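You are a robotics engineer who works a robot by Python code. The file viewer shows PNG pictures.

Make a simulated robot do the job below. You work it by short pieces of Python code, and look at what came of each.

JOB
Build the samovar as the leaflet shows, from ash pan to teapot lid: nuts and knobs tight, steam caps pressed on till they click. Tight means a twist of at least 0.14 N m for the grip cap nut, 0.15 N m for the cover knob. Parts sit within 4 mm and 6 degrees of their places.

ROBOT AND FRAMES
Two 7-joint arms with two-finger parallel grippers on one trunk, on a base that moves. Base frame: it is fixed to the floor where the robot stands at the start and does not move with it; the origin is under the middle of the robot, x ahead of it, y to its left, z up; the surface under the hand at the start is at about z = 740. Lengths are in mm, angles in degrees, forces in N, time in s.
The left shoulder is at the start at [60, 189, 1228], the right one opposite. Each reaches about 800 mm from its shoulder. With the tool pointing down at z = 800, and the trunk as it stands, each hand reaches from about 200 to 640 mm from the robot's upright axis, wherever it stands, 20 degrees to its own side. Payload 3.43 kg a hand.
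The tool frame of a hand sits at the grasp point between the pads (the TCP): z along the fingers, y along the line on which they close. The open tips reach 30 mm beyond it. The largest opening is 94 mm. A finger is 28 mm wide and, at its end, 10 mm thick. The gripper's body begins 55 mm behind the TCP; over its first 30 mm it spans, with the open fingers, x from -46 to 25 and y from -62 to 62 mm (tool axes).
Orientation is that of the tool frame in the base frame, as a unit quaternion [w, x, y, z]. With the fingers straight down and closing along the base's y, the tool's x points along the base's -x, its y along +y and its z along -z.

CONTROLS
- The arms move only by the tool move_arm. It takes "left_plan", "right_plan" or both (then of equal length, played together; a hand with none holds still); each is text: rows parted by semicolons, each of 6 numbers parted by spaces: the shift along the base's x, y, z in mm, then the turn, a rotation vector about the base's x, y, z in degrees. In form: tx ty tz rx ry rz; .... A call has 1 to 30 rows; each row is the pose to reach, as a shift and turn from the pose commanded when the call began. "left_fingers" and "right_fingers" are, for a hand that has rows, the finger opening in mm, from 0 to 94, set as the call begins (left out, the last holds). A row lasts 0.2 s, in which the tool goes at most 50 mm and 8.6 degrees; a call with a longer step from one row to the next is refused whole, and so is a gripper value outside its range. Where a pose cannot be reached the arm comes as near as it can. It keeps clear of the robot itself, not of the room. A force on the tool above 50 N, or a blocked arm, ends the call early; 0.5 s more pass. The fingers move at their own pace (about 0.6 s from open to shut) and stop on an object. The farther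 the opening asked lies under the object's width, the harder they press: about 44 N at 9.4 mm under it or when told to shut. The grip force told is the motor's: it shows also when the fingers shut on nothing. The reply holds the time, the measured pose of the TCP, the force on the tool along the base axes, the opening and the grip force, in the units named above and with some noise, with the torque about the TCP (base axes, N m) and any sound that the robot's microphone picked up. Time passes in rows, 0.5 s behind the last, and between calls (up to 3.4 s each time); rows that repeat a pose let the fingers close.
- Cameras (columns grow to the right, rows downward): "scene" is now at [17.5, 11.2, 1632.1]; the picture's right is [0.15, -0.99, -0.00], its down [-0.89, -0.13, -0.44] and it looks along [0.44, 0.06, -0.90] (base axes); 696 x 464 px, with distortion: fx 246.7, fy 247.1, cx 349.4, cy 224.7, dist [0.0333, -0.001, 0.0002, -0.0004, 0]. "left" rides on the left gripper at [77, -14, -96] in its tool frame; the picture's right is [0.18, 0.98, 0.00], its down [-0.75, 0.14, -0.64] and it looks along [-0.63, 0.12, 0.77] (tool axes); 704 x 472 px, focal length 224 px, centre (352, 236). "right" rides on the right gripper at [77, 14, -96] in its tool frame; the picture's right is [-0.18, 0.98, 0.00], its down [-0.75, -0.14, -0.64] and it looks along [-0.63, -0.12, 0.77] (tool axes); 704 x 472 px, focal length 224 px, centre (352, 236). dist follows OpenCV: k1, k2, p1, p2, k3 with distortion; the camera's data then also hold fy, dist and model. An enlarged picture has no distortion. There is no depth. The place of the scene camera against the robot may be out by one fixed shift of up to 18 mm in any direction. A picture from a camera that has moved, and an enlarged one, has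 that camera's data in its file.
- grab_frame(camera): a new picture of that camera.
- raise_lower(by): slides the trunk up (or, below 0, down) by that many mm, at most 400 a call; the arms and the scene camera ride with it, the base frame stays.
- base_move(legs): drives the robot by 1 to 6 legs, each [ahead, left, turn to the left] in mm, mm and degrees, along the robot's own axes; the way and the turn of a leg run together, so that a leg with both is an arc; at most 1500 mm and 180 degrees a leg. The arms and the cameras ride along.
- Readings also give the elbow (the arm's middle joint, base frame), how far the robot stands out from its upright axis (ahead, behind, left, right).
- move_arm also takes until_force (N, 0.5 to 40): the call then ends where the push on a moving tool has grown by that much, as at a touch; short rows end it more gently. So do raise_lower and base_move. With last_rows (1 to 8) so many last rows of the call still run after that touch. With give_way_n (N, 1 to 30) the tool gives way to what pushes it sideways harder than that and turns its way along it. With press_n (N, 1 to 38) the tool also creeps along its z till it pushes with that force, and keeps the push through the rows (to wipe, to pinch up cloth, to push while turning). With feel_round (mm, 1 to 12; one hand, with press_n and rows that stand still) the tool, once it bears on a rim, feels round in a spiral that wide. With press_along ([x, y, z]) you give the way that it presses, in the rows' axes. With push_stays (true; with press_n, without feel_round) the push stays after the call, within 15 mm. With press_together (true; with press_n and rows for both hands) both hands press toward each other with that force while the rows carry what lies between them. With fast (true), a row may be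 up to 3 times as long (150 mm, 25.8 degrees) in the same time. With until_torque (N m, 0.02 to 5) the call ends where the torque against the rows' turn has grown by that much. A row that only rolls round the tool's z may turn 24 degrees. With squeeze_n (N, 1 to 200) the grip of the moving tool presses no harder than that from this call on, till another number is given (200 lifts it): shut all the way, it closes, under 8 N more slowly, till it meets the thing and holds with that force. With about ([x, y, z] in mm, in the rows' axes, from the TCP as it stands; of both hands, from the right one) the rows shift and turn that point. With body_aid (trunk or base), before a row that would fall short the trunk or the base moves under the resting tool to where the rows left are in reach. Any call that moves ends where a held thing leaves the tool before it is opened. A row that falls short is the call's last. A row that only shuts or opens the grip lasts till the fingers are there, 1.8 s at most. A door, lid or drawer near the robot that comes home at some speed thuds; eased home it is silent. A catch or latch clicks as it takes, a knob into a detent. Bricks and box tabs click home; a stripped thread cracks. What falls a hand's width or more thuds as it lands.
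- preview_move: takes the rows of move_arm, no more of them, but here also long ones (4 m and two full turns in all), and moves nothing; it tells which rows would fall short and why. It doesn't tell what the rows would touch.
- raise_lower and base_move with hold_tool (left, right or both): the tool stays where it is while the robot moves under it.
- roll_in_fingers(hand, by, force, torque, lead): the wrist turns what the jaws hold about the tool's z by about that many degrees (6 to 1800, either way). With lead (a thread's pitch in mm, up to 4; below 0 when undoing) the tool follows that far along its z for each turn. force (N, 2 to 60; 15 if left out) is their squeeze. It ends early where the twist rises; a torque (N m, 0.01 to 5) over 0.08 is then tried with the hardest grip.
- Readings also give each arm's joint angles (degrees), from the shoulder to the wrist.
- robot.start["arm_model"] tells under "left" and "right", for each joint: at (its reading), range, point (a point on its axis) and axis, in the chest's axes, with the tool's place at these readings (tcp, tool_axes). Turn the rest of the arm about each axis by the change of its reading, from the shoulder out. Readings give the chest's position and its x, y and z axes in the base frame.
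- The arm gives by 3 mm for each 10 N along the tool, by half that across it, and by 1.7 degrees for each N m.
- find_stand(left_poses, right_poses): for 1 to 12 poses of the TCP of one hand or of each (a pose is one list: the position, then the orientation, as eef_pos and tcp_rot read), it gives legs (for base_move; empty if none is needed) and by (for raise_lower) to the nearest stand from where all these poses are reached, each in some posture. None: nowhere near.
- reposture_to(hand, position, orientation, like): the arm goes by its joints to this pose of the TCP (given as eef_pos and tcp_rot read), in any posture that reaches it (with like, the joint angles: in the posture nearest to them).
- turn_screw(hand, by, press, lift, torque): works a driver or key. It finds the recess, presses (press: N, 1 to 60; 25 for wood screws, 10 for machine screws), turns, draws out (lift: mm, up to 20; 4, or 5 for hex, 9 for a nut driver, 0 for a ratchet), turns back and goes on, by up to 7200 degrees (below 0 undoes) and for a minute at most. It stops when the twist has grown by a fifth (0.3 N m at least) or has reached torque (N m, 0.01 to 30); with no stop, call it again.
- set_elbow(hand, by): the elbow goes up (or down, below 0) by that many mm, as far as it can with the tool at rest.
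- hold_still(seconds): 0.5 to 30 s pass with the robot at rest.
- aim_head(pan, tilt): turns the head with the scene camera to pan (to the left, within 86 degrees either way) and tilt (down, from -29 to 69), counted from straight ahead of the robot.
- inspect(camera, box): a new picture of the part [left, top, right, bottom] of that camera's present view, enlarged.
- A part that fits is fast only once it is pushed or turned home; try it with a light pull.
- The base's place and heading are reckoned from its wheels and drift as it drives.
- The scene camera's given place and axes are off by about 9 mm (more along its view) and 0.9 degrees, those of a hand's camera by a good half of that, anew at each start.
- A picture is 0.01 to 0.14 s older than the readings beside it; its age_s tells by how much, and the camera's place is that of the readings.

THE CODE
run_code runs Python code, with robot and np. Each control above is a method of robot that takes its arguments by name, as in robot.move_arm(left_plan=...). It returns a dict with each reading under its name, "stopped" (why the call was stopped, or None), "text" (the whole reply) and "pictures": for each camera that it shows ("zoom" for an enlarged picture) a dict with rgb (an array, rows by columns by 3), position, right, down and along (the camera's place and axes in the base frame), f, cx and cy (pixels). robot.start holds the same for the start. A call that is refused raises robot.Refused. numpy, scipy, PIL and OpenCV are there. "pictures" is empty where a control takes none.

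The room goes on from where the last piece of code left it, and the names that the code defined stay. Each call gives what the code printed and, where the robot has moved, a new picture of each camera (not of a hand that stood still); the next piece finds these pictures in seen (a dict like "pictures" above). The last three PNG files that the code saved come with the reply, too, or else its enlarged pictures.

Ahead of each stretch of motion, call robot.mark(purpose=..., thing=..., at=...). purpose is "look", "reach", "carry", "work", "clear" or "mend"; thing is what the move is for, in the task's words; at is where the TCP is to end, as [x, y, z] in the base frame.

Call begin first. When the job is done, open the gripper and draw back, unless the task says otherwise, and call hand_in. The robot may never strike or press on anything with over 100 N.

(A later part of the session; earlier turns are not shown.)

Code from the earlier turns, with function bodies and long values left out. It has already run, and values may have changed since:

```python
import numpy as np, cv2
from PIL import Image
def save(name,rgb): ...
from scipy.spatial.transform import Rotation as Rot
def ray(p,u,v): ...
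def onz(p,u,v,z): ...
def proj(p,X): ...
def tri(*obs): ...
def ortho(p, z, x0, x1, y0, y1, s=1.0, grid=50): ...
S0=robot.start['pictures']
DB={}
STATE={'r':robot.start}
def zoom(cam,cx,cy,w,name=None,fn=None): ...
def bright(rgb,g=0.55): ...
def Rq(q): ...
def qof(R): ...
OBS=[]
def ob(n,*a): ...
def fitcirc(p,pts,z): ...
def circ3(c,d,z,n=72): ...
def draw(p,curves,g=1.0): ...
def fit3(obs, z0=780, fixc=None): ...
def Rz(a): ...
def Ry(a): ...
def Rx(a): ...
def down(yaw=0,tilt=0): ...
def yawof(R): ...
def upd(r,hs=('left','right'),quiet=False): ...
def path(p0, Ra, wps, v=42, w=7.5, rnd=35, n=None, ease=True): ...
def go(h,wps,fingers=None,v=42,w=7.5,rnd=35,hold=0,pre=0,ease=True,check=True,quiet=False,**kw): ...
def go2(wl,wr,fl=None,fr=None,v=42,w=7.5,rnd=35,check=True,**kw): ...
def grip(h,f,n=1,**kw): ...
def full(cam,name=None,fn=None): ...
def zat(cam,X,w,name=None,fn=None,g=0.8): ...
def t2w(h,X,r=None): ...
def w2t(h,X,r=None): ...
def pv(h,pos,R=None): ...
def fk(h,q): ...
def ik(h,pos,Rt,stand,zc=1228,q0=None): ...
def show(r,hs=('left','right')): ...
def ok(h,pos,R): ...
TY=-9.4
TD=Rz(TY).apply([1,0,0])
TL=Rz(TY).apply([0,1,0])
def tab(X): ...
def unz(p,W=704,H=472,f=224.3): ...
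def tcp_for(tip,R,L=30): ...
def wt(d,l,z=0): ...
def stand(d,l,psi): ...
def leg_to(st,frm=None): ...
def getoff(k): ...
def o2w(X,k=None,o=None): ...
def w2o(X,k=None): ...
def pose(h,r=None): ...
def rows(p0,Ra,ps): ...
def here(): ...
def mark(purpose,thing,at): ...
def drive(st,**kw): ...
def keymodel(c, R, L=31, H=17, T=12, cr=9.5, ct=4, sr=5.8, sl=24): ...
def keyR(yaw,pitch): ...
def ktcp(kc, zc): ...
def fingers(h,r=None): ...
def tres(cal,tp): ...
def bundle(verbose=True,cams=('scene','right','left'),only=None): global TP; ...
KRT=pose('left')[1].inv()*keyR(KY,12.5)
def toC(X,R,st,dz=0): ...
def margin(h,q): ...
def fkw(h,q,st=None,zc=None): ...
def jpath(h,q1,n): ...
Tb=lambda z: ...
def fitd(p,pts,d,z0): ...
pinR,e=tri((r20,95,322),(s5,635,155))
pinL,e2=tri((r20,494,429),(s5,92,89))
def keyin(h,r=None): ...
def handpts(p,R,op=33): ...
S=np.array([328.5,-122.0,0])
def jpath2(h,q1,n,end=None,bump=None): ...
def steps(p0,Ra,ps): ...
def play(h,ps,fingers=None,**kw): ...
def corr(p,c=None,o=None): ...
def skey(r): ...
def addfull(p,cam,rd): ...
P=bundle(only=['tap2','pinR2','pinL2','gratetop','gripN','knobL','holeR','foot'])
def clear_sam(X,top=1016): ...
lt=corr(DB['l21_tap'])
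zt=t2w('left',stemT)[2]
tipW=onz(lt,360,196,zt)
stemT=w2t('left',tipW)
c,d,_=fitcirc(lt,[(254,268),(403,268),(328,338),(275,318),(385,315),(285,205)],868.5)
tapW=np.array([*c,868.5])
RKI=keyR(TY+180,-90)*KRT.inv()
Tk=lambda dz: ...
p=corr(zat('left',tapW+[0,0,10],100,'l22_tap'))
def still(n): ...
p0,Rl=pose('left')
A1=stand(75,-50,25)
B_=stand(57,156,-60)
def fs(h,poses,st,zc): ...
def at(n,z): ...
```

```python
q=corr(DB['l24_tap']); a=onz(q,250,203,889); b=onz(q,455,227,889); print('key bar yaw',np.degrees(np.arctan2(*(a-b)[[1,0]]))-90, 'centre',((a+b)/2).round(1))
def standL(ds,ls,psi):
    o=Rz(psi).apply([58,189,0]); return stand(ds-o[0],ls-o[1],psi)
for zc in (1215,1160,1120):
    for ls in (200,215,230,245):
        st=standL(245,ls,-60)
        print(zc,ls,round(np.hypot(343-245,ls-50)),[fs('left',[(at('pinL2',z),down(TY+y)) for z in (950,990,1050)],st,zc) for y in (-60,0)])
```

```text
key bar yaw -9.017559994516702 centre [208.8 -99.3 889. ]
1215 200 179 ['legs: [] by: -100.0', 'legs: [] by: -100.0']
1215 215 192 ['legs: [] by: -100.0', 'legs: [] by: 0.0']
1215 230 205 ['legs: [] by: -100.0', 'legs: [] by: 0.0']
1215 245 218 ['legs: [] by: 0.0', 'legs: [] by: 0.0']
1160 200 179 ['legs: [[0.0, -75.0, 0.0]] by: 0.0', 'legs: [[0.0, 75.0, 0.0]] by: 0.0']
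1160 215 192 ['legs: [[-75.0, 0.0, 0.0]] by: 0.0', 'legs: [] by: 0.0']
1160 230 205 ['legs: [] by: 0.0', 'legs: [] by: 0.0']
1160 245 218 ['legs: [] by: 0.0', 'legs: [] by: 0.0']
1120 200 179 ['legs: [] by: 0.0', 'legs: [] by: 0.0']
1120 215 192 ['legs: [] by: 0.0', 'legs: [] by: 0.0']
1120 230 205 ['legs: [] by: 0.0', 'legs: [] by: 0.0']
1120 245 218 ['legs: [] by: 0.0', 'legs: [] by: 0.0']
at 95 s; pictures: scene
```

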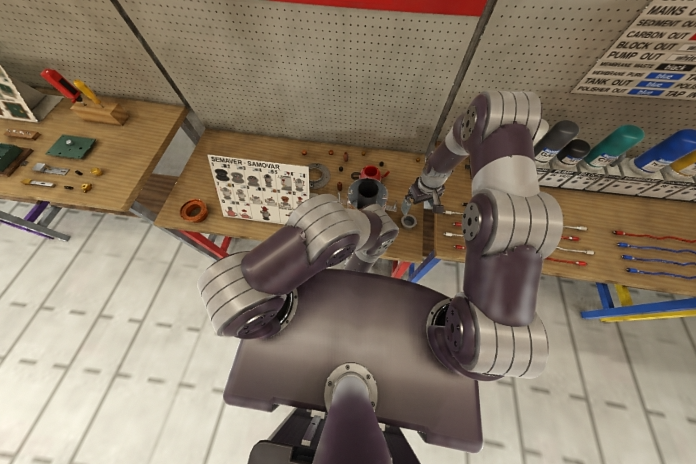

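```python
def rob(a,l,z,st=None):
    st=here() if st is None else st; return Rz(st[2]).apply([a,l,0])+[st[0],st[1],z]
hd=here()[2]; TLp=rob(340,230,1105); RLp=down(hd)
q1,e=ik('left',TLp,RLp,here(),1400); print(q1,e)
psl=jpath2('left',q1,22,(TLp,RLp),lambda s:np.array([0,0,25])*np.sin(np.pi*s**0.6))
for p,R in psl[::2]: print(tab(p),R.as_matrix()[:,2].round(2),clear_sam(handpts(p,R,52)))
pl,Rl=pose('left'); pr,Rr=pose('right'); print(steps(pl,Rl,psl))
psr=path(pr,Rr,[(rob(440,-370,1065),down(hd-25))],n=22)
a={'left_plan':rows(pl,Rl,psl),'right_plan':rows(pr,Rr,psr)}
print(robot.preview_move(**a)['text'])
```

```text
[  8.  37.  22. 121.  -1.   0.  -7.] 0.0
[186.5 -62.7 946.8] [ 0.81 -0.16 -0.57] (47, 227)
[200.7 -53.1 962.8] [ 0.75 -0.13 -0.65] (23, 218)
[212.1 -40.  975.4] [ 0.68 -0.1  -0.73] (4, 209)
[220.2 -23.4 987.9] [ 0.6  -0.07 -0.79] (0, 202)
[ 224.3   -3.7 1001.2] [ 0.52 -0.05 -0.85] (4, 197)
[ 224.    18.7 1015.6] [ 0.44 -0.04 -0.9 ] (21, 189)
[ 218.9   43.2 1031.1] [ 0.35 -0.03 -0.93] (53, 177)
[ 208.5   69.2 1048. ] [ 0.27 -0.02 -0.96] (93, 168)
[ 192.9   95.8 1066. ] [ 0.18 -0.01 -0.98] (118, 169)
[ 171.8  122.2 1085. ] [ 0.09 -0.01 -1.  ] (147, 177)
[ 149.9  143.8 1101.9] [ 0.01 -0.   -1.  ] (177, 195)
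(np.float64(20.442184721160476), np.float64(9.585757768978803))
left hand would fall short: row 22 (row 22: the arm would meet the robot's body; short by 4.0 mm and 225.0 degrees; another posture of the arm reaches the last pose; with body_aid the robot looks for a place from which the rows are in reach)
at 95 s; pictures: scene
```

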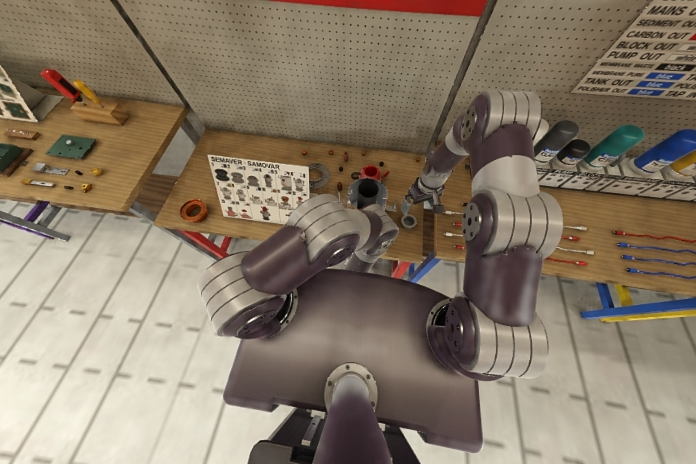

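```python
def jpath3(h,q1,n,end,ex,bump=None):
    q0=np.array(STATE['r'][h+'_joint angles']); p0,Ra=pose(h); pa,Rb=fkw(h,q0); pe,Re=fkw(h,q1)
    def f(s):
        w=np.array([1-(1-s)**e if e>0 else s**(-e) for e in ex])
        p,R=fkw(h,q0+(np.array(q1)-q0)*w); p=p+(p0-pa)*(1-s)+(end[0]-pe)*s
        R=Rot.from_rotvec((end[1]*Re.inv()).as_rotvec()*s)*Rot.from_rotvec((Ra*Rb.inv()).as_rotvec()*(1-s))*R
        return (p+(bump(s) if bump else 0),R)
    g=np.linspace(0,1,121); F=[f(s) for s in g]
    c=np.r_[0,np.cumsum([max(np.linalg.norm(F[i+1][0]-F[i][0])/42,np.degrees((F[i+1][1]*F[i][1].inv()).magnitude())/7.8) for i in range(120)])]
    n=n or int(np.ceil(c[-1]+1.5))
    sp=np.ones(n); sp[0]=.5; sp[-1]=.3; sp[-2]=.7
    return [f(float(np.interp(t,c,g))) for t in np.cumsum(sp)/sp.sum()*c[-1]]
TLp=rob(420,250,1110); q1,e=ik('left',TLp,RLp,here(),1400); print(q1,e)
psl=jpath3('left',q1,None,(TLp,RLp),[3,1.3,1,-1.3,1,1.5,1])
for p,R in psl[::2]: print(tab(p),R.as_matrix()[:,2].round(2),clear_sam(handpts(p,R,52)))
print(len(psl),steps(pl,Rl,psl))
psr=path(pr,Rr,[(rob(440,-370,1065),down(hd-25))],n=len(psl))
a={'left_plan':rows(pl,Rl,psl),'right_plan':rows(pr,Rr,psr)}
print(robot.preview_move(**a)['text'])
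```

```text
[ 10.  41.  20. 103.  -0.  16. -10.] 0.0
[190.3 -58.3 937.3] [ 0.81 -0.15 -0.56] (42, 220)
[217.8 -30.5 936.3] [ 0.78 -0.06 -0.62] (4, 190)
[ 2.405e+02 -7.000e-01  9.375e+02] [ 0.73  0.01 -0.68] (0, 162)
[258.6  29.6 941.3] [ 0.67  0.05 -0.74] (0, 135)
[272.1  59.1 948. ] [ 0.6   0.08 -0.8 ] (1, 116)
[280.9  86.6 957.8] [ 0.53  0.08 -0.85] (6, 93)
[285.2 111.  971.2] [ 0.45  0.07 -0.89] (34, 70)
[284.9 131.3 988.2] [ 0.37  0.05 -0.93] (65, 67)
[ 280.2  146.6 1008.9] [ 0.29  0.02 -0.96] (84, 75)
[ 271.1  156.7 1033.2] [ 0.21 -0.   -0.98] (97, 95)
[ 257.9  162.  1060.1] [ 0.13 -0.02 -0.99] (117, 124)
[ 241.9  164.5 1087.4] [ 0.05 -0.02 -1.  ] (138, 158)
[ 228.1  166.3 1107.5] [ 0. -0. -1.] (151, 179)
26 (np.float64(19.708757707562988), np.float64(7.621395576740816))
left hand would fall short: row 26 (row 26: joint 3, 5 at its end (1 is at the shoulder); short by 3.0 mm and 214.0 degrees; another posture of the arm reaches the last pose; with body_aid the robot looks for a place from which the rows are in reach)
at 95 s; pictures: scene
```

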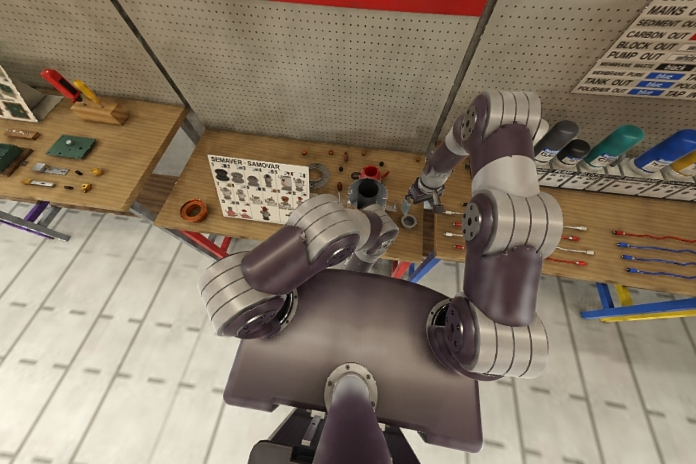

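```python
from scipy.interpolate import PchipInterpolator
def jspline(h,qs,end,n=None,v=42,w=7.8):
    q0=np.array(STATE['r'][h+'_joint angles']); Q=np.vstack([q0]+list(qs)); sp_=PchipInterpolator(np.linspace(0,1,len(Q)),Q)
    p0,Ra=pose(h); pa,Rb=fkw(h,q0); pe,Re=fkw(h,Q[-1])
    def f(s):
        p,R=fkw(h,sp_(s)); p=p+(p0-pa)*(1-s)+(end[0]-pe)*s
        return p,Rot.from_rotvec((end[1]*Re.inv()).as_rotvec()*s)*Rot.from_rotvec((Ra*Rb.inv()).as_rotvec()*(1-s))*R
    g=np.linspace(0,1,121); F=[f(s) for s in g]
    c=np.r_[0,np.cumsum([max(np.linalg.norm(F[i+1][0]-F[i][0])/v,np.degrees((F[i+1][1]*F[i][1].inv()).magnitude())/w) for i in range(120)])]
    n=n or int(np.ceil(c[-1]+1.5)); sp=np.ones(n); sp[0]=.5; sp[-1]=.3; sp[-2]=.7
    return [f(float(np.interp(t,c,g))) for t in np.cumsum(sp)/sp.sum()*c[-1]]
for qs in ([[-36,58,54,80,10,-42,-125],[-12,42,45,100,0,-22,-70],q1],[[-38,60,54,78,4,-48,-135],[-14,44,48,98,0,-30,-85],q1]):
    psl=jspline('left',qs,(TLp,RLp))
    print([(tuple(tab(p).round().tolist()),clear_sam(handpts(p,R,52))) for p,R in psl[::3]],min(clear_sam(handpts(p,R,52))[0] for p,R in psl))
    psr=path(pr,Rr,[(rob(440,-370,1065),down(hd-25))],n=len(psl))
    a={'left_plan':rows(pl,Rl,psl),'right_plan':rows(pr,Rr,psr)}
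    print(len(psl),steps(pl,Rl,psl),robot.preview_move(**a)['text'])
```

```text
[((180.0, -72.0, 935.0), (51, 235)), ((166.0, -98.0, 932.0), (69, 252)), ((157.0, -82.0, 944.0), (60, 229)), ((162.0, -46.0, 972.0), (54, 209)), ((171.0, -5.0, 1002.0), (56, 205)), ((177.0, 34.0, 1020.0), (69, 188)), ((186.0, 69.0, 1032.0), (99, 164)), ((201.0, 104.0, 1054.0), (120, 158)), ((217.0, 141.0, 1084.0), (131, 168)), ((226.0, 167.0, 1110.0), (154, 180))] 51
28 (np.float64(18.340678539655116), np.float64(7.662185727840617)) left hand would fall short: row 28 (row 28: joint 3, 5 at its end (1 is at the shoulder); short by 6.0 mm and 214.0 degrees; another posture of the arm reaches the last pose; with body_aid the robot looks for a place from which the rows are in reach)
[((180.0, -77.0, 936.0), (49, 239)), ((159.0, -126.0, 935.0), (67, 269)), ((161.0, -102.0, 953.0), (65, 248)), ((173.0, -53.0, 979.0), (46, 211)), ((178.0, -5.0, 1000.0), (48, 202)), ((180.0, 36.0, 1011.0), (65, 188)), ((189.0, 69.0, 1025.0), (92, 162)), ((202.0, 101.0, 1047.0), (118, 155)), ((216.0, 133.0, 1076.0), (126, 164)), ((225.0, 163.0, 1106.0), (150, 179))] 41
29 (np.float64(23.53269594550217), np.float64(7.773528094609157)) left hand would fall short: row 29 (row 29: joint 3, 5 at its end (1 is at the shoulder); short by 5.0 mm and 214.0 degrees; another posture of the arm reaches the last pose; with body_aid the robot looks for a place from which the rows are in reach)
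at 95 s; pictures: scene
```

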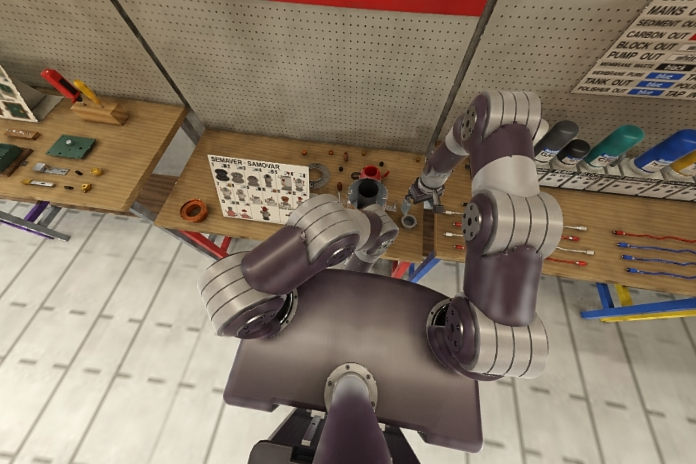

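```python
def rows(p0,Ra,ps):
    Q=Rz(-getoff(skey(STATE['r']))[2]); out=[]; prev=np.zeros(3)
    for p,R in ps:
        v=np.degrees((R*Ra.inv()).as_rotvec()); n=np.linalg.norm(v)
        if n>1e-6:
            alt=v*(1-360/n)
            if np.linalg.norm(alt-prev)<np.linalg.norm(v-prev): v=alt
        prev=v; out.append(' '.join('%.2f'%x for x in np.r_[Q.apply(p-p0),Q.apply(v)]))
    return '; '.join(out)
psl=jspline('left',[[-36,58,54,80,10,-42,-125],[-12,42,45,100,0,-22,-70],q1],(TLp,RLp))
psr=path(pr,Rr,[(rob(440,-370,1065),down(hd-25))],n=len(psl))
a={'left_plan':rows(pl,Rl,psl),'right_plan':rows(pr,Rr,psr)}
t=robot.preview_move(**a)['text']; print(t)
if 'every row' in t:
    mark('reach','grip cap nut',at('nutR',774))
    r=upd(robot.move_arm(**a,left_fingers=46,right_fingers=38))
```

```text
every row is in reach
t 102.1 stopped: None | robot [-214.3, -46.4, -10.6] chest z 1399.7
left [ 252.6  128.5 1110.1] yaw -10.1 z [ 0.  0. -1.] F [-0.2, -0.2, 0.3] T [-0.02, 0.02, 0.0] open 45.7 grip 0.0 q [10.5, 32.5, 35.8, 92.7, 0.3, 18.9, -10.8]
right [ 163.7 -487.2 1064. ] yaw -34.6 z [-0.004 -0.007 -1.   ] F [-0.5, 0.6, 0.1] T [0.06, -0.02, 0.03] open 37.6 grip 0.1 q [24.6, 57.3, 11.1, 91.3, -1.3, 20.3, 1.3]
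   left joints allow a turn about the tool's z of: [160.0, -180.0] | right joints allow a turn about the tool's z of: [170.0, -170.0]
at 102 s; pictures: scene, right, left
```

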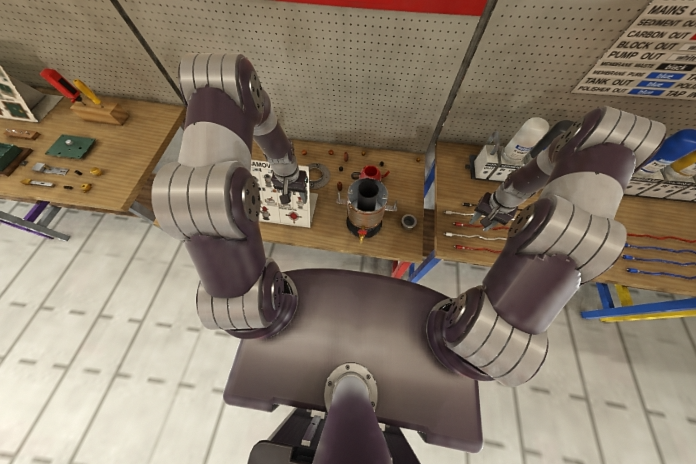

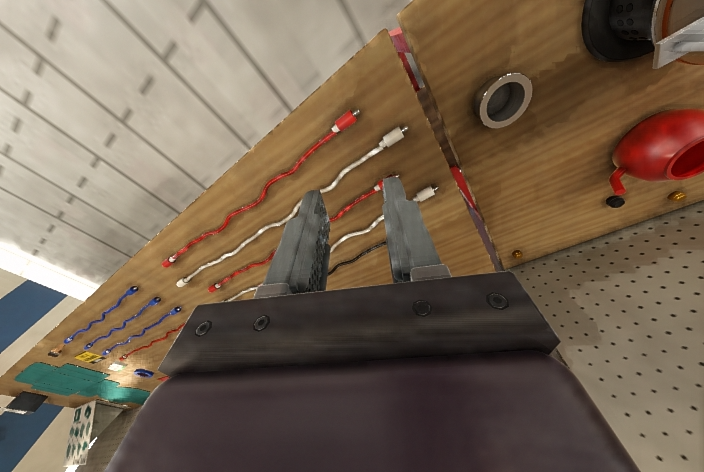

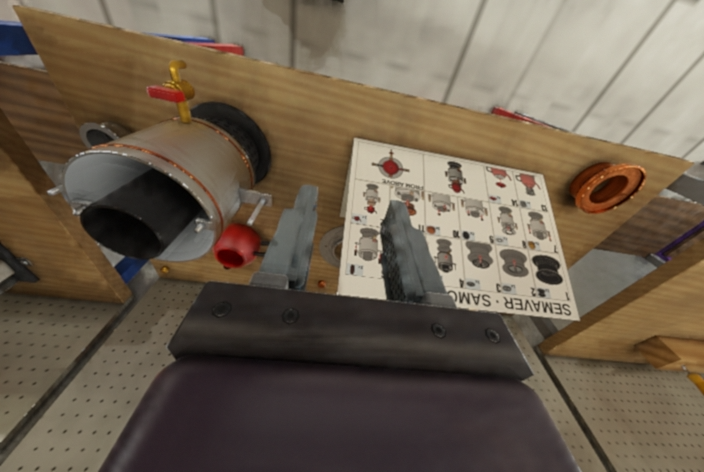

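```python
def handmodel(h):
    cur=[]; s=np.linspace(0,1,15)
    for z in (-55,-85):
        for y in (-62,62): cur.append(t2w(h,np.c_[-46+71*s,0*s+y,0*s+z]))
        for x in (-46,25): cur.append(t2w(h,np.c_[0*s+x,-62+124*s,0*s+z]))
    for z in (-135,): cur.append(t2w(h,circ3([0,0],80,z,40)))
    return cur
p=corr(zat('scene',t2w('right',[0,0,-100]),75,'s6_rh')); a=np.hstack([bright(p['rgb'],.7),draw(p,handmodel('right'),.7)])
p=corr(zat('scene',t2w('left',[0,0,-100]),75,'s6_lh')); b=np.hstack([bright(p['rgb'],.7),draw(p,handmodel('left'),.7)])
save('a.png',np.vstack([a,b]))
p=zoom('left',450,185,220,'l25_leaf'); save('b.png',np.rot90(p['rgb'],2).copy())
p=zoom('left',130,190,200,'l25_body','c.png')
```

```text
at 102 s; pictures: a.png, b.png, c.png
```

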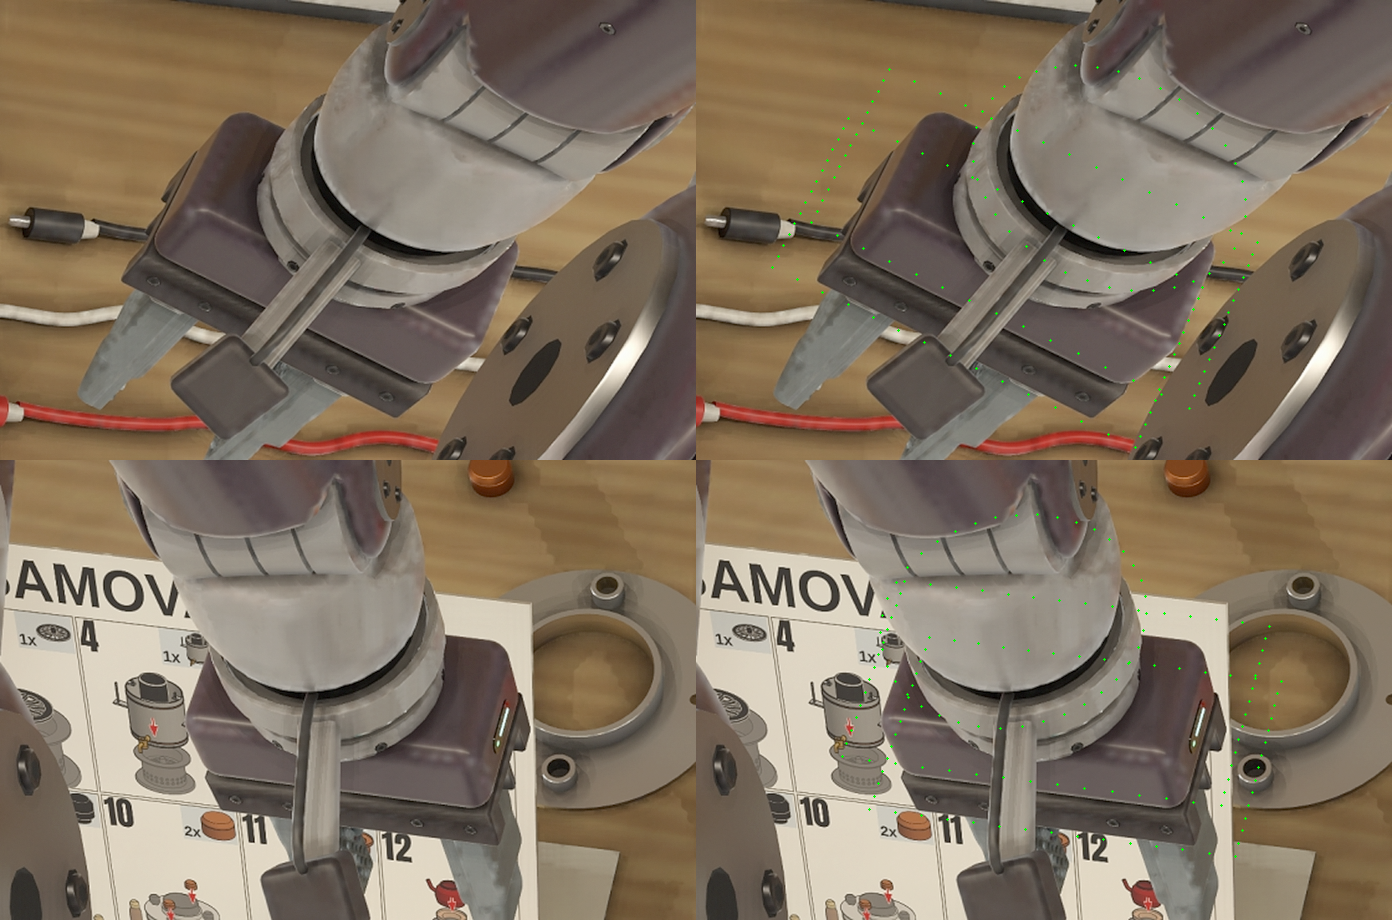

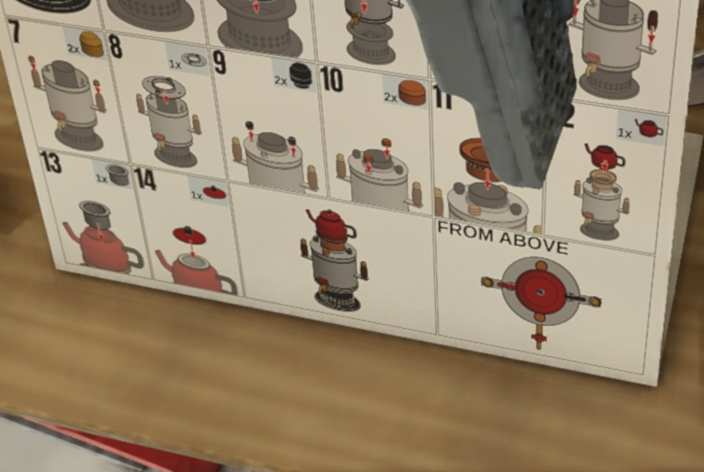

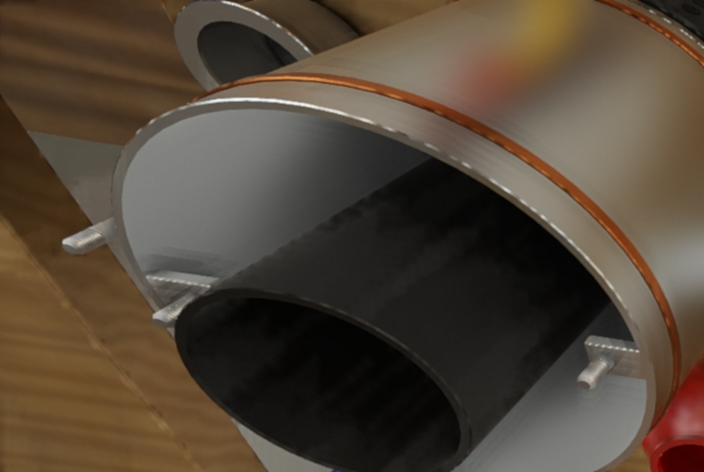

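```python
r=upd(robot.raise_lower(by=-182,hold_tool='left'))
r=drive(A1)
print(tab(pose('right')[0]),tab(pose('left')[0]))
```

```text
t 105.7 stopped: None | robot [-214.3, -46.4, -10.6] chest z 1223.0
left [ 250.9  128.5 1109.8] yaw -10.1 z [ 0.  0. -1.] F [0.2, 0.4, 1.0] T [-0.01, 0.0, 0.0] open 45.7 grip 0.1 q [10.4, 9.3, 28.6, 97.2, 0.1, 44.9, -10.6]
right [ 164.  -487.4  883.1] yaw -34.6 z [-0.004 -0.007 -1.   ] F [-0.7, 0.3, 0.8] T [-0.01, 0.09, 0.02] open 37.6 grip 0.0 q [24.6, 56.3, 14.1, 89.0, -1.4, 20.6, 1.4]
leg [273.8, -29.2, 25.6]
t 108.2 stopped: None | robot [55.2, -70.4, 15.3] chest z 1220.9
left [ 398.6  298.  1109. ] yaw 16.0 z [-0.002 -0.    -1.   ] F [0.2, 0.1, 0.6] T [-0.02, 0.01, 0.02] open 45.7 grip 0.1 q [10.4, 9.5, 28.6, 97.0, 0.1, 44.9, -10.6]
right [ 593.3 -292.3  882.5] yaw -8.5 z [-0.003 -0.01  -1.   ] F [-0.1, -0.2, -1.1] T [0.02, -0.03, -0.02] open 37.6 grip 0.0 q [24.6, 56.5, 14.1, 88.8, -1.3, 20.6, 1.4]
   heard: thud
here [ 62.9 -67.   15.9]
[ 633.1 -191.5  882.5] [ 344.6  359.1 1109. ]
at 108 s; pictures: scene, right, left
```

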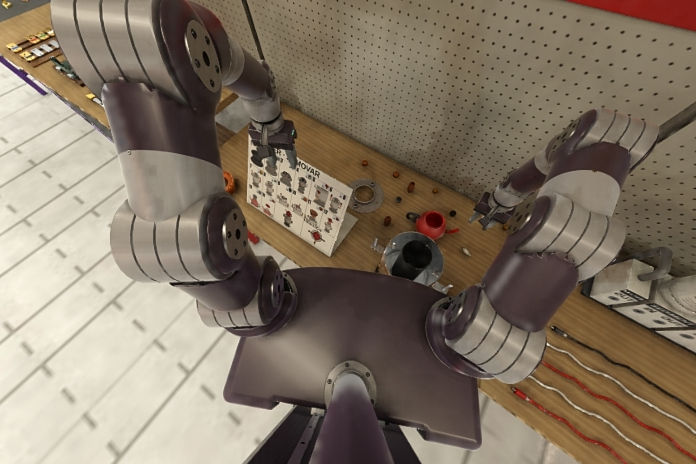

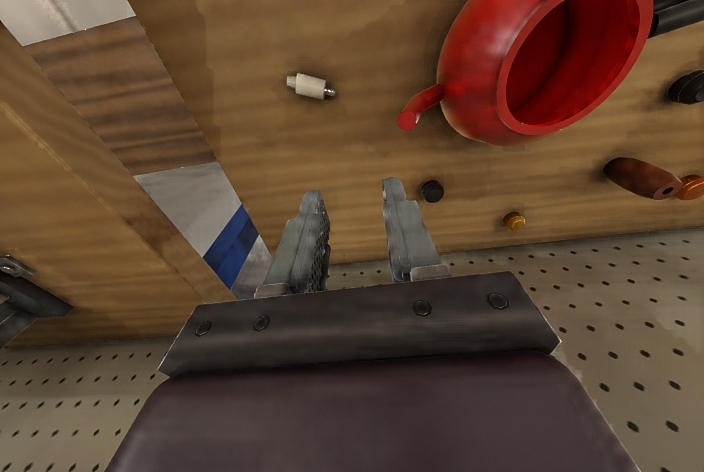

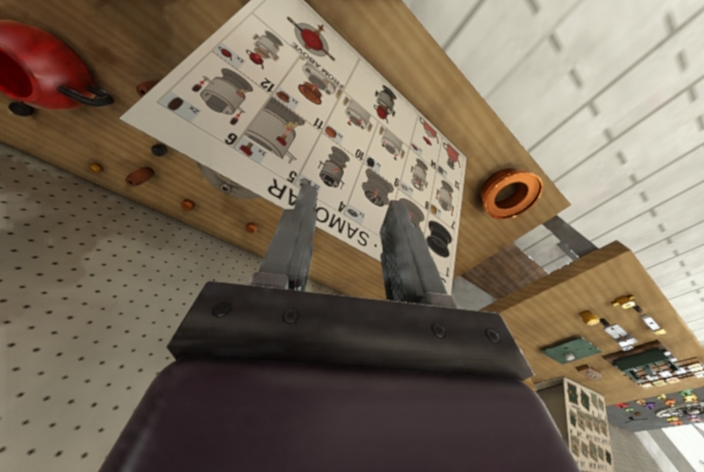

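```python
print(STATE['r']['text'])
zoom('right',312,86,90,'r26_plug','a.png')
zoom('scene',600,380,200,'s7_nb','b.png')
zoom('scene',450,235,130,'s7_plug','c.png')
```

```text
clock: 108.2
left_eef_pos: [395.0, 290.8, 1109.0]
left_tcp_rot: [-0.001, -0.134, 0.991, 0.0]
left_contact_force: [0.2, 0.1, 0.6]
left_wrist_torque: [-0.02, 0.01, 0.02]
left_opening: 45.7
left_gripper_force: 0.1
left_joint angles: [10.4, 9.5, 28.6, 97.0, 0.1, 44.9, -10.6]
left_elbow: [198.8, 194.3, 1481.4]
right_eef_pos: [583.0, -301.7, 882.5]
right_tcp_rot: [-0.001, 0.08, 0.997, -0.005]
right_contact_force: [-0.1, -0.2, -1.1]
right_wrist_torque: [0.02, -0.03, -0.02]
right_opening: 37.6
right_gripper_force: 0.0
right_joint angles: [24.6, 56.5, 14.1, 88.8, -1.3, 20.6, 1.4]
right_elbow: [452.8, -279.2, 1330.6]
trunk travel left (down, up): [-794.0, 196.0]
robot x, y, heading: [55.2, -70.4, 15.3]
stands out: [497.0, 246.0, 303.0, 420.0]
chest position: [58.3, -69.0, 1220.9]
chest axes: [[0.9636, 0.2675, -0.0027], [-0.2675, 0.9636, 0.0004], [0.0027, 0.0004, 1.0]]
head pan, tilt: [8.4, 63.8]
heard: thud
at 108 s; pictures: a.png, b.png, c.png
```

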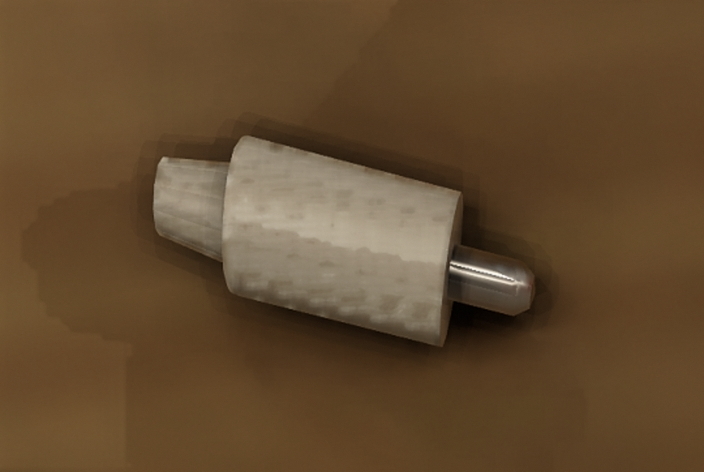

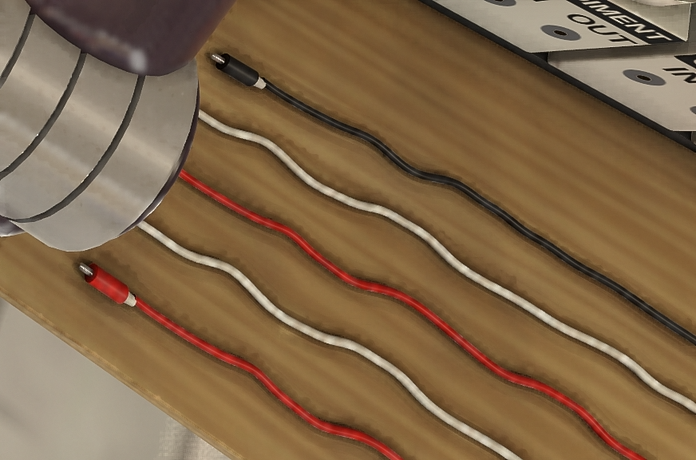

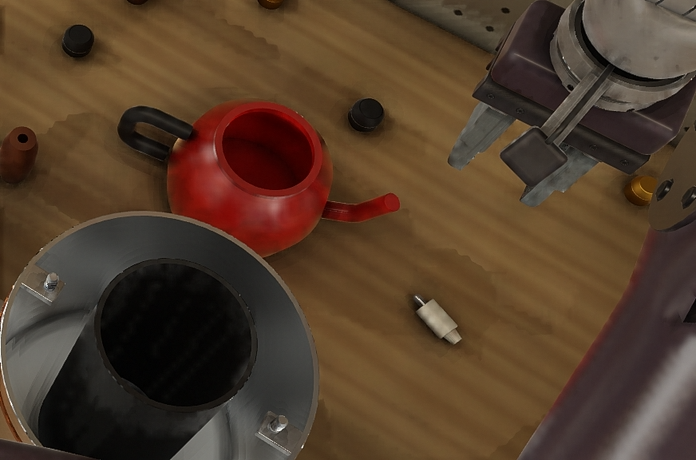

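```python
import os
fl=sorted(f for f in os.listdir('.') if f.endswith('.png')); print(len(fl)); print([f for f in fl if 'zoom' not in f])
im=Image.open([f for f in fl if 'right' in f][-1]); print(im.info)
```

```text
3
['a.png', 'b.png', 'c.png']
Traceback (most recent call last):
  File "code90", line 4, in <module>
    im=Image.open([f for f in fl if 'right' in f][-1]); print(im.info)
                  ~~~~~~~~~~~~~~~~~~~~~~~~~~~~~~~^^^^
IndexError: list index out of range
at 108 s; pictures: none, as the robot has not moved
```

```python
def synth(h,rd): return corr({'cam':h,'read':rd,'f':224.3,'cx':352.,'cy':236.})
vs=corr(addfull(S0['right'],'right',robot.start)); v20=synth('right',DB['r20_body']['read']); v21=synth('right',DB['r21_tap']['read']); v25=synth('right',DB['s6_rh']['read'])
w21=synth('left',DB['l21_tap']['read']); w24=synth('left',DB['l24_tap']['read']); w23=synth('left',DB['l23_tap']['read'])
PL={}
for n,obs in {'redA':[(v21,168,6),(v25,346,120),(w21,661,283),(w24,647,256)],
 'whiteA':[(v20,201,46),(v21,203,79),(v25,394,137),(w21,626,236),(w24,610,214),(w23,682,216)],
 'redB':[(vs,190,29),(v20,171,89),(v21,176,116),(w21,641,205),(w24,626,184)],
 'whiteB':[(vs,243,83),(v20,210,143),(v21,212,163),(v25,425,194),(w21,612,165),(w24,590,148),(w23,655,135)],
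 'black':[(vs,199,129),(v20,154,161),(v21,158,180),(w21,648,147),(w24,628,129)]}.items():
    X,e=tri(*obs); PL[n]=X; print(n,X.round(1),tab(X),e)
s7=corr(DB['s7_nb']); print('now black',tab(onz(s7,238,70,PL['black'][2])),'redA',tab(onz(s7,107,285,PL['redA'][2])))
print('fallen',tab(onz(corr(DB['r26_plug']),340,240,748)))
a=np.array([-206.8,-46.0,-10.0]); L=np.array([273.8,-29.2,25.6])
for s in np.linspace(0,0.6,13):
    th=L[2]*s; k=np.sinc(np.radians(th/2)/np.pi); pos=Rz(a[2]+th/2).apply([L[0]*s*k,L[1]*s*k,0])+[a[0],a[1],0]
    print(round(s,2),tab(rob(440,-370,853,(pos[0],pos[1],a[2]+th))))
save('a.png',ortho(vs,PL['whiteB'][2],300,520,-720,-380,3,20))
```

```text
redA [ 151.5 -489.   840.7] [ 229.3 -457.7  840.7] [5.1, 3.6, 0.3, 1.8]
whiteA [ 210.5 -463.1  841.2] [ 283.3 -422.5  841.2] [0.9, 3.3, 2.2, 0.6, 0.6, 1.4]
redB [ 254.3 -511.9  841.8] [ 334.5 -463.4  841.8] [2.4, 3.2, 0.7, 0.5, 1.2]
whiteB [ 312.4 -480.1  843.9] [ 386.7 -422.7  843.9] [0.9, 1.9, 2.1, 1.3, 3.5, 2.9, 1.5]
black [ 348.  -565.9  845.8] [ 435.7 -501.5  845.8] [1.5, 3.4, 2.0, 2.4, 0.9]
now black [ 444.4 -500.4  845.8] redA [ 236.6 -462.1  840.7]
fallen [ 576.3 -221.5  748. ]
0.0 [ 239.6 -453.7  853. ]
0.05 [ 261.5 -445.4  853. ]
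0.1 [ 283.3 -436.5  853. ]
0.15 [ 304.9 -427.1  853. ]
0.2 [ 326.2 -417.3  853. ]
0.25 [ 347.3 -407.   853. ]
0.3 [ 368.2 -396.2  853. ]
0.35 [ 388.8 -385.   853. ]
0.4 [ 409.2 -373.3  853. ]
0.45 [ 429.3 -361.1  853. ]
0.5 [ 449.1 -348.5  853. ]
0.55 [ 468.7 -335.5  853. ]
0.6 [ 487.9 -322.   853. ]
at 108 s; pictures: a.png
```

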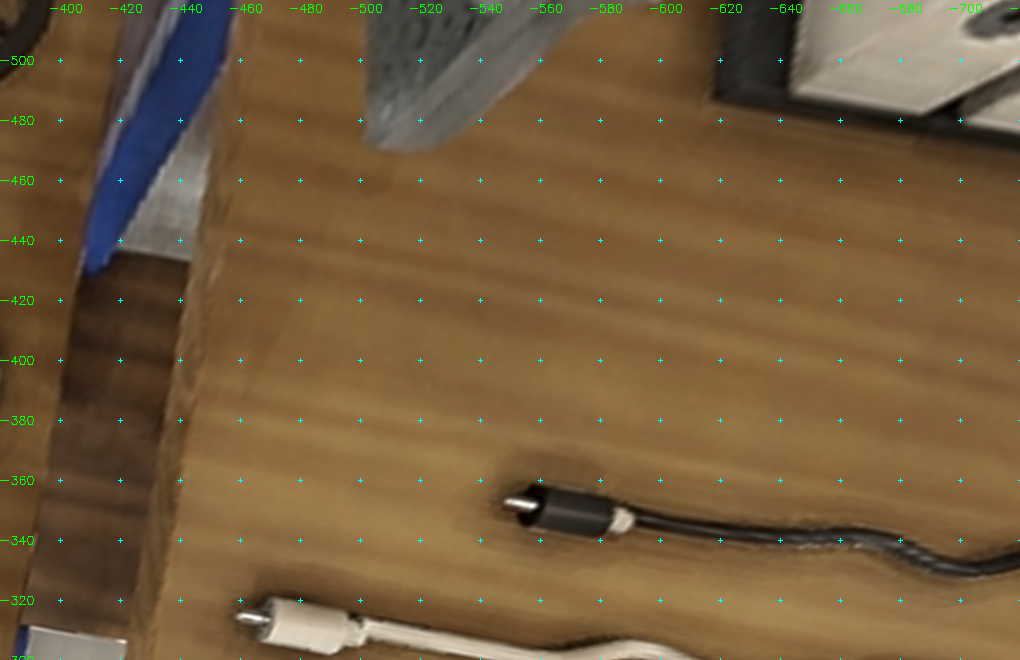

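```python
ob('knobR','s7_plug',(368,108)); ob('spout','s7_plug',(391,202)); ob('knobL','s7_plug',(77,34)); ob('gripN','s7_plug',(21,137))
zoom('right',470,165,160,'r26_far','a.png'); zoom('left',170,170,200,'l26_far','b.png')
rp=corr(DB['r26_plug']); s7p=corr(DB['s7_plug'])
print(tri((rp,533,288),(s7p,415,296)),tri((rp,156,196),(s7p,456,340)))
```

```text
(array([ 543.91332396, -293.750018  ,  746.40524006]), [0.7, 0.7]) (array([ 522.38867511, -327.40533933,  749.93842667]), [1.9, 1.9])
at 108 s; pictures: a.png, b.png
```

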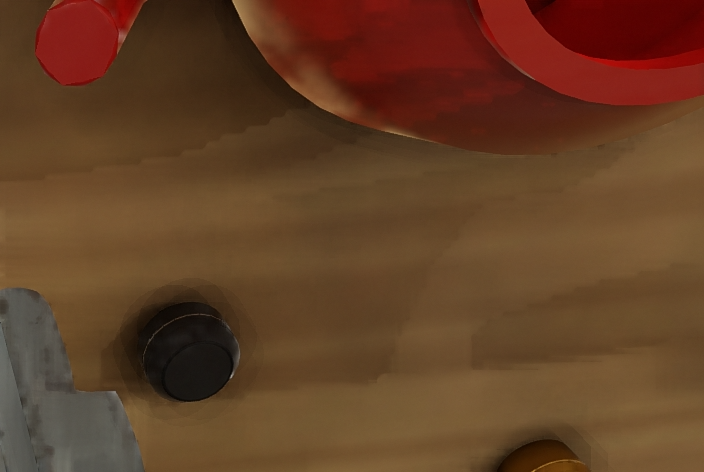

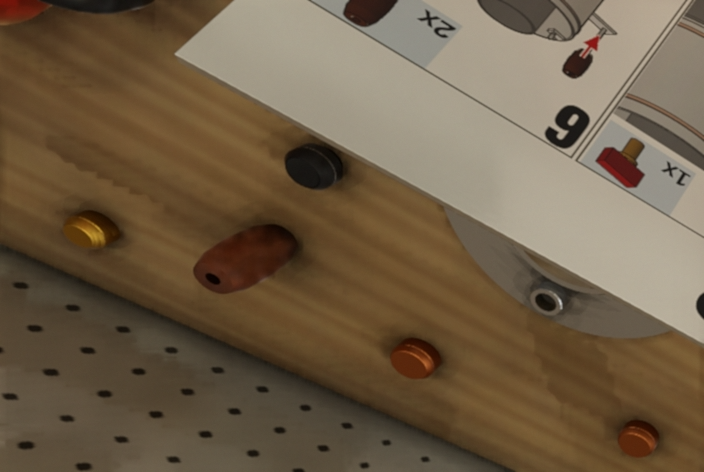

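```python
ob('spout','r26_far',(77,41)); ob('knobR','r26_far',(197,373))
for n,uv in [('nutL',(81,237)),('knobL',(306,174)),('gripF',(212.5,278)),('capR',(410,364)),('capL',(635,444)),('nozF',(546,302))]: ob(n,'l26_far',uv)
P=bundle(only=['spout','knobR','nutR'])
rp=corr(DB['r26_plug']); s7p=corr(DB['s7_plug']); print('here',np.round(here(),1))
zc_=748.5
pin=onz(rp,533,288,zc_); tail=onz(rp,156,196,zc_); b0=onz(rp,232,217,zc_); b1=onz(rp,453,268,zc_)
print(tri((rp,533,288),(s7p,415,296)),tri((rp,156,196),(s7p,456,340)))
ax=(pin-tail)/np.linalg.norm(pin-tail); pyaw=np.degrees(np.arctan2(ax[1],ax[0])); plc=(b0+b1)/2
print('centre',plc.round(1),'axis yaw',pyaw,'body len',np.linalg.norm(b1-b0),'tail',np.linalg.norm(b0-tail),'pin',np.linalg.norm(pin-b1))
w_=onz(rp,350,163,zc_)-onz(rp,335,320,zc_); print('dia',np.linalg.norm(w_-ax*(w_@ax)))
for n,v,a_,b_ in [('whiteB',vs,(261,85),(226,84)),('whiteA',v20,(223,53),(184,40)),('whiteA',v21,(226,86),(187,74)),('whiteA',v25,(407,129),(380,145))]:
    d_=onz(v,*a_,843)-onz(v,*b_,843); print(n,np.degrees(np.arctan2(d_[1],d_[0])).round(1),np.linalg.norm(d_).round(1))
RP=down(pyaw-180); print(pv('right',[*plc[:2],774],RP))
```

```text
scene [-2.44  2.18  4.13 -0.71 -0.15 -0.16]
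right [-0.45 -0.39  2.22 -0.09 -0.32 -0.19]
left [-1.32 -4.24 -4.32  0.17  0.39 -0.14]
tool pts [ 23.5 -64.2  39.1  21.5  12.4  29.9   0.8] res 0.48
{(187.8, 477.0, -9.0): [1.49, -1.89, 0.54], (-188.4, -54.5, -10.5): [5.75, -2.16, 1.04], (-214.3, -46.4, -10.6): [7.61, 0.85, 0.61], (55.2, -70.4, 15.3): [4.05, 2.08, 0.57]}
{'knobR': [661.8, -228.1, 761.6], 'nutR': [689.4, -427.2, 754.5], 'spout': [563.4, -248.6, 812.4]}
rms 0.65 [(('nozF', 'l1_cover'), [2.0, 3.6]), (('knobL', 'l1_cover'), [0.3, -2.5]), (('holeR', 'l1_cover'), [2.1, -1.0])]
here [ 59.3 -68.3  15.9]
(array([ 539.75136851, -296.0351253 ,  746.47079855]), [0.4, 0.4]) (array([ 518.25187096, -329.77045883,  749.58788734]), [1.6, 1.6])
centre [ 528.7 -314.3  748.5] axis yaw 59.065374902365406 body len 24.274141802652675 tail 8.201779910388836 pin 8.977926031472153
dia 14.861942674954301
whiteB 78.1 43.8
whiteA 81.8 38.6
whiteA 81.4 41.9
whiteA 76.2 39.5
every row is in reach
at 108 s; pictures: scene
```

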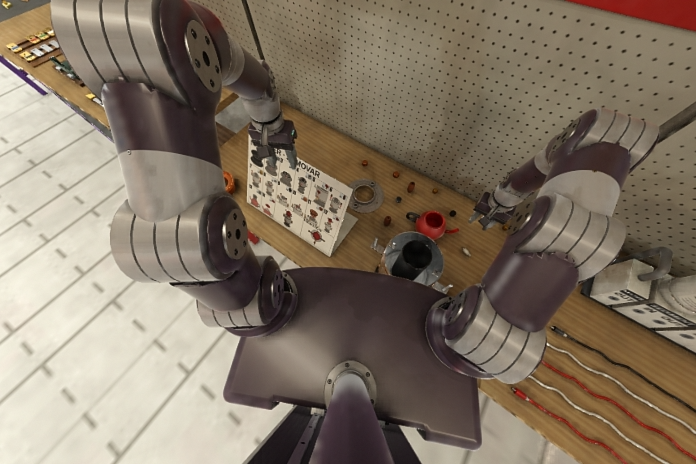

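```python
mark('mend','white plug from the next bench',[*plc[:2],774])
r=go('right',[([plc[0]+5,plc[1]-4,850],down(pyaw-180+18)),([*plc[:2],812],RP),([*plc[:2],774],RP)],rnd=20)
zoom('right',352,195,150,'r27_plug','a.png')
```

```text
t 112.3 stopped: None | robot [55.2, -70.5, 15.3] chest z 1221.5
right [ 526.  -315.7  773.3] yaw -120.9 z [ 0.    -0.004 -1.   ] F [0.4, 0.9, -0.2] T [-0.03, 0.03, 0.01] open 37.6 grip 0.1 q [29.4, 68.1, 22.6, 84.0, -1.8, 5.1, 109.5]
   right joints allow a turn about the tool's z of: [60.0, -290.0]
at 112 s; pictures: scene, right, a.png
```

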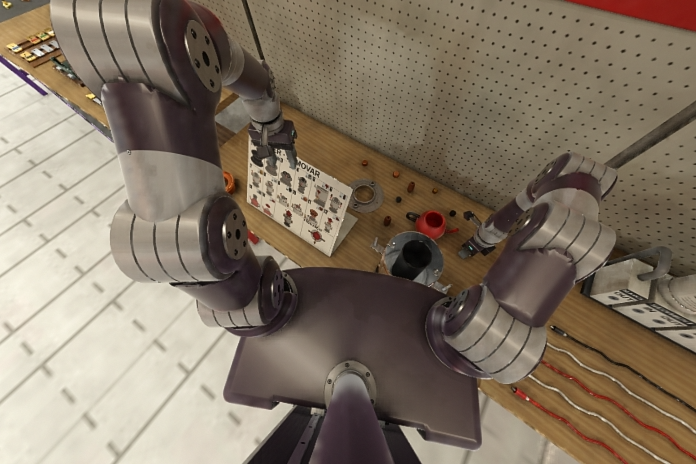

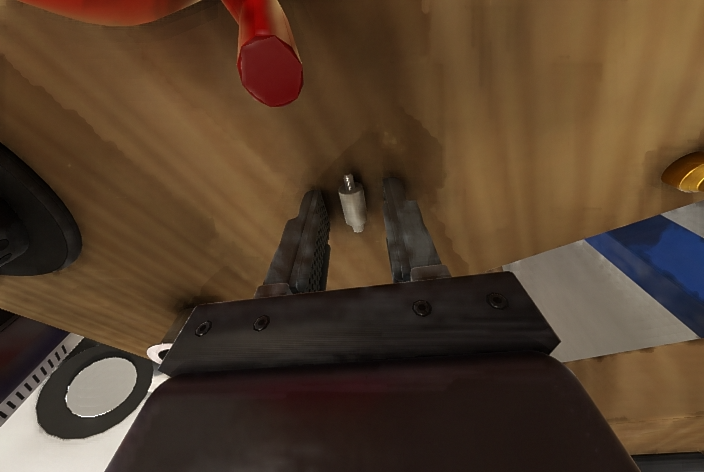

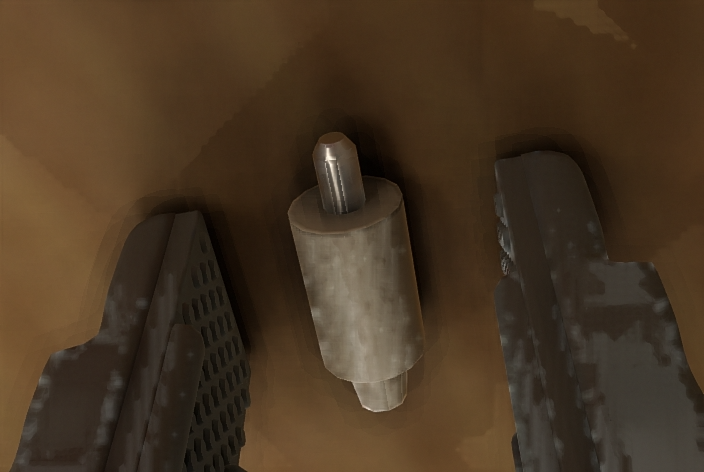

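```python
r=grip('right',0)
PT=w2t('right',[*plc[:2],748]); print(PT.round(1))
RP2=down(TY+90-180); p0,_=pose('right')
mark('mend','white plug from the next bench',PL['whiteA']+[0,0,26])
r=go('right',[(p0+[0,0,110],RP),(wt(480,-310,935),down(-110)),(wt(335,-410,935),RP2)],rnd=60)
zoom('right',352,190,420,'r28_tubes','a.png')
```

```text
t 112.8 stopped: None | robot [55.2, -70.5, 15.3] chest z 1221.5
right [ 526.3 -315.6  773. ] yaw -120.9 z [ 0.    -0.004 -1.   ] F [0.1, 0.5, -0.5] T [-0.01, -0.01, 0.02] open 12.3 grip 44.2 q [29.3, 68.2, 22.6, 83.9, -2.0, 5.3, 109.7]
   right_mean force: [0.14, 0.12, 0.09] | right joints allow a turn about the tool's z of: [60.0, -290.0]
[ 2.4  1.3 25. ]
t 115.9 stopped: None | robot [55.2, -70.5, 15.3] chest z 1217.6
right [ 262.4 -457.5  935.1] yaw -99.8 z [ 0.     0.006 -1.   ] F [1.0, 0.3, -0.1] T [-0.02, -0.01, 0.01] open 12.2 grip 44.3 q [83.9, 21.4, 40.3, 119.1, -10.5, -0.7, 42.5]
   right joints allow a turn about the tool's z of: [300.0, -360.0]
at 116 s; pictures: scene, right, a.png
```

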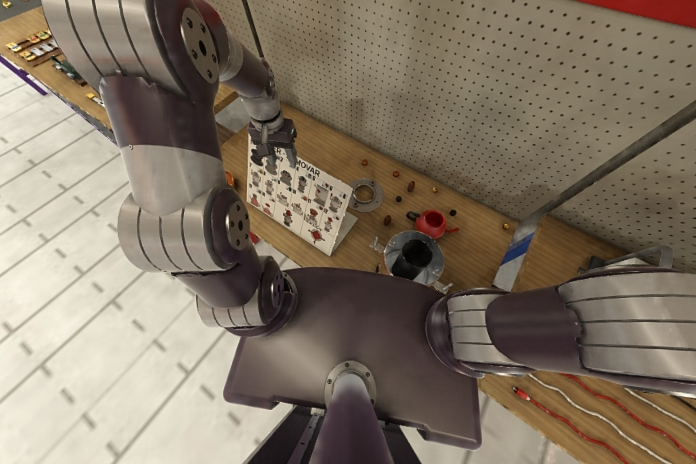

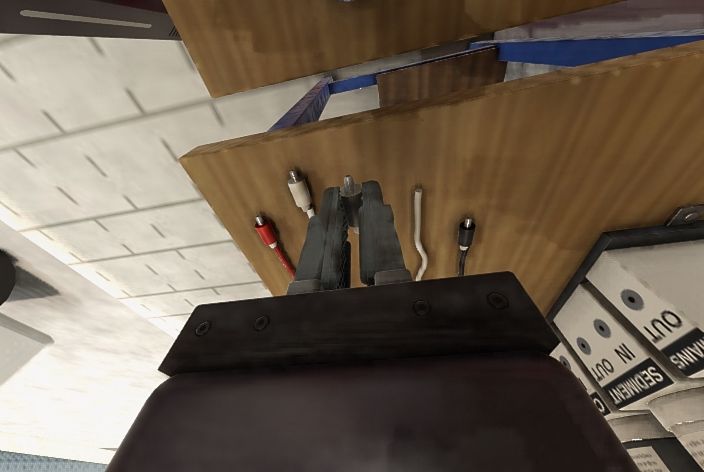

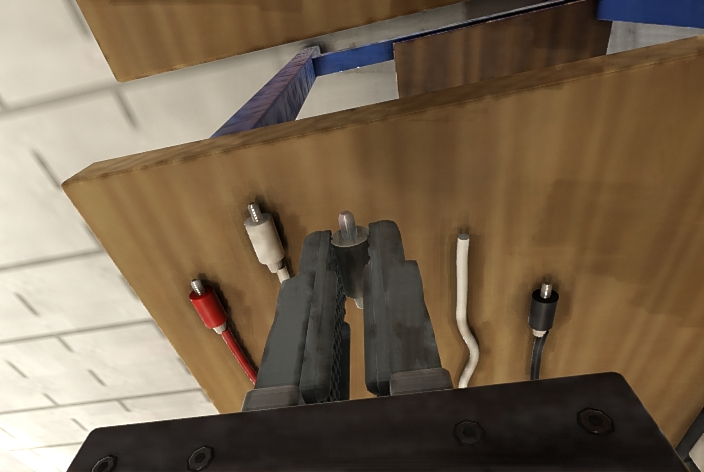

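```python
q=corr(DB['r28_tubes'])
for n,uv in [('redA',(208,306)),('whiteA',(263,240)),('black',(543,309))]: print(n,tab(onz(q,*uv,843)),'was',tab(PL[n]))
for z in (839,843): print('tube end',tab(onz(q,463,237,z)),tab(onz(q,462,300,z)),'was plug',tab(PL['whiteB']))
print('edge',tab(onz(q,62,185,836)),tab(onz(q,600,65,836)))
a=ortho(vs,843,270,370,-600,-420,4,20); b=ortho(q,843,270,370,-600,-420,4,20); save('a.png',np.vstack([a,b]))
zoom('right',418,200,80,'r28_end','b.png')
```

```text
redA [ 226.3 -464.   843. ] was [ 229.3 -457.7  840.7]
whiteA [ 277.4 -425.3  843. ] was [ 283.3 -422.5  841.2]
black [ 437.7 -506.3  843. ] was [ 435.7 -501.5  845.8]
tube end [ 388.5 -446.7  839. ] [ 387.5 -492.6  839. ] was plug [ 386.7 -422.7  843.9]
tube end [ 387.6 -444.4  843. ] [ 386.7 -489.3  843. ] was plug [ 386.7 -422.7  843.9]
edge [ 180.9 -377.5  836. ] [ 448. -375.  836.]
at 116 s; pictures: a.png, b.png
```

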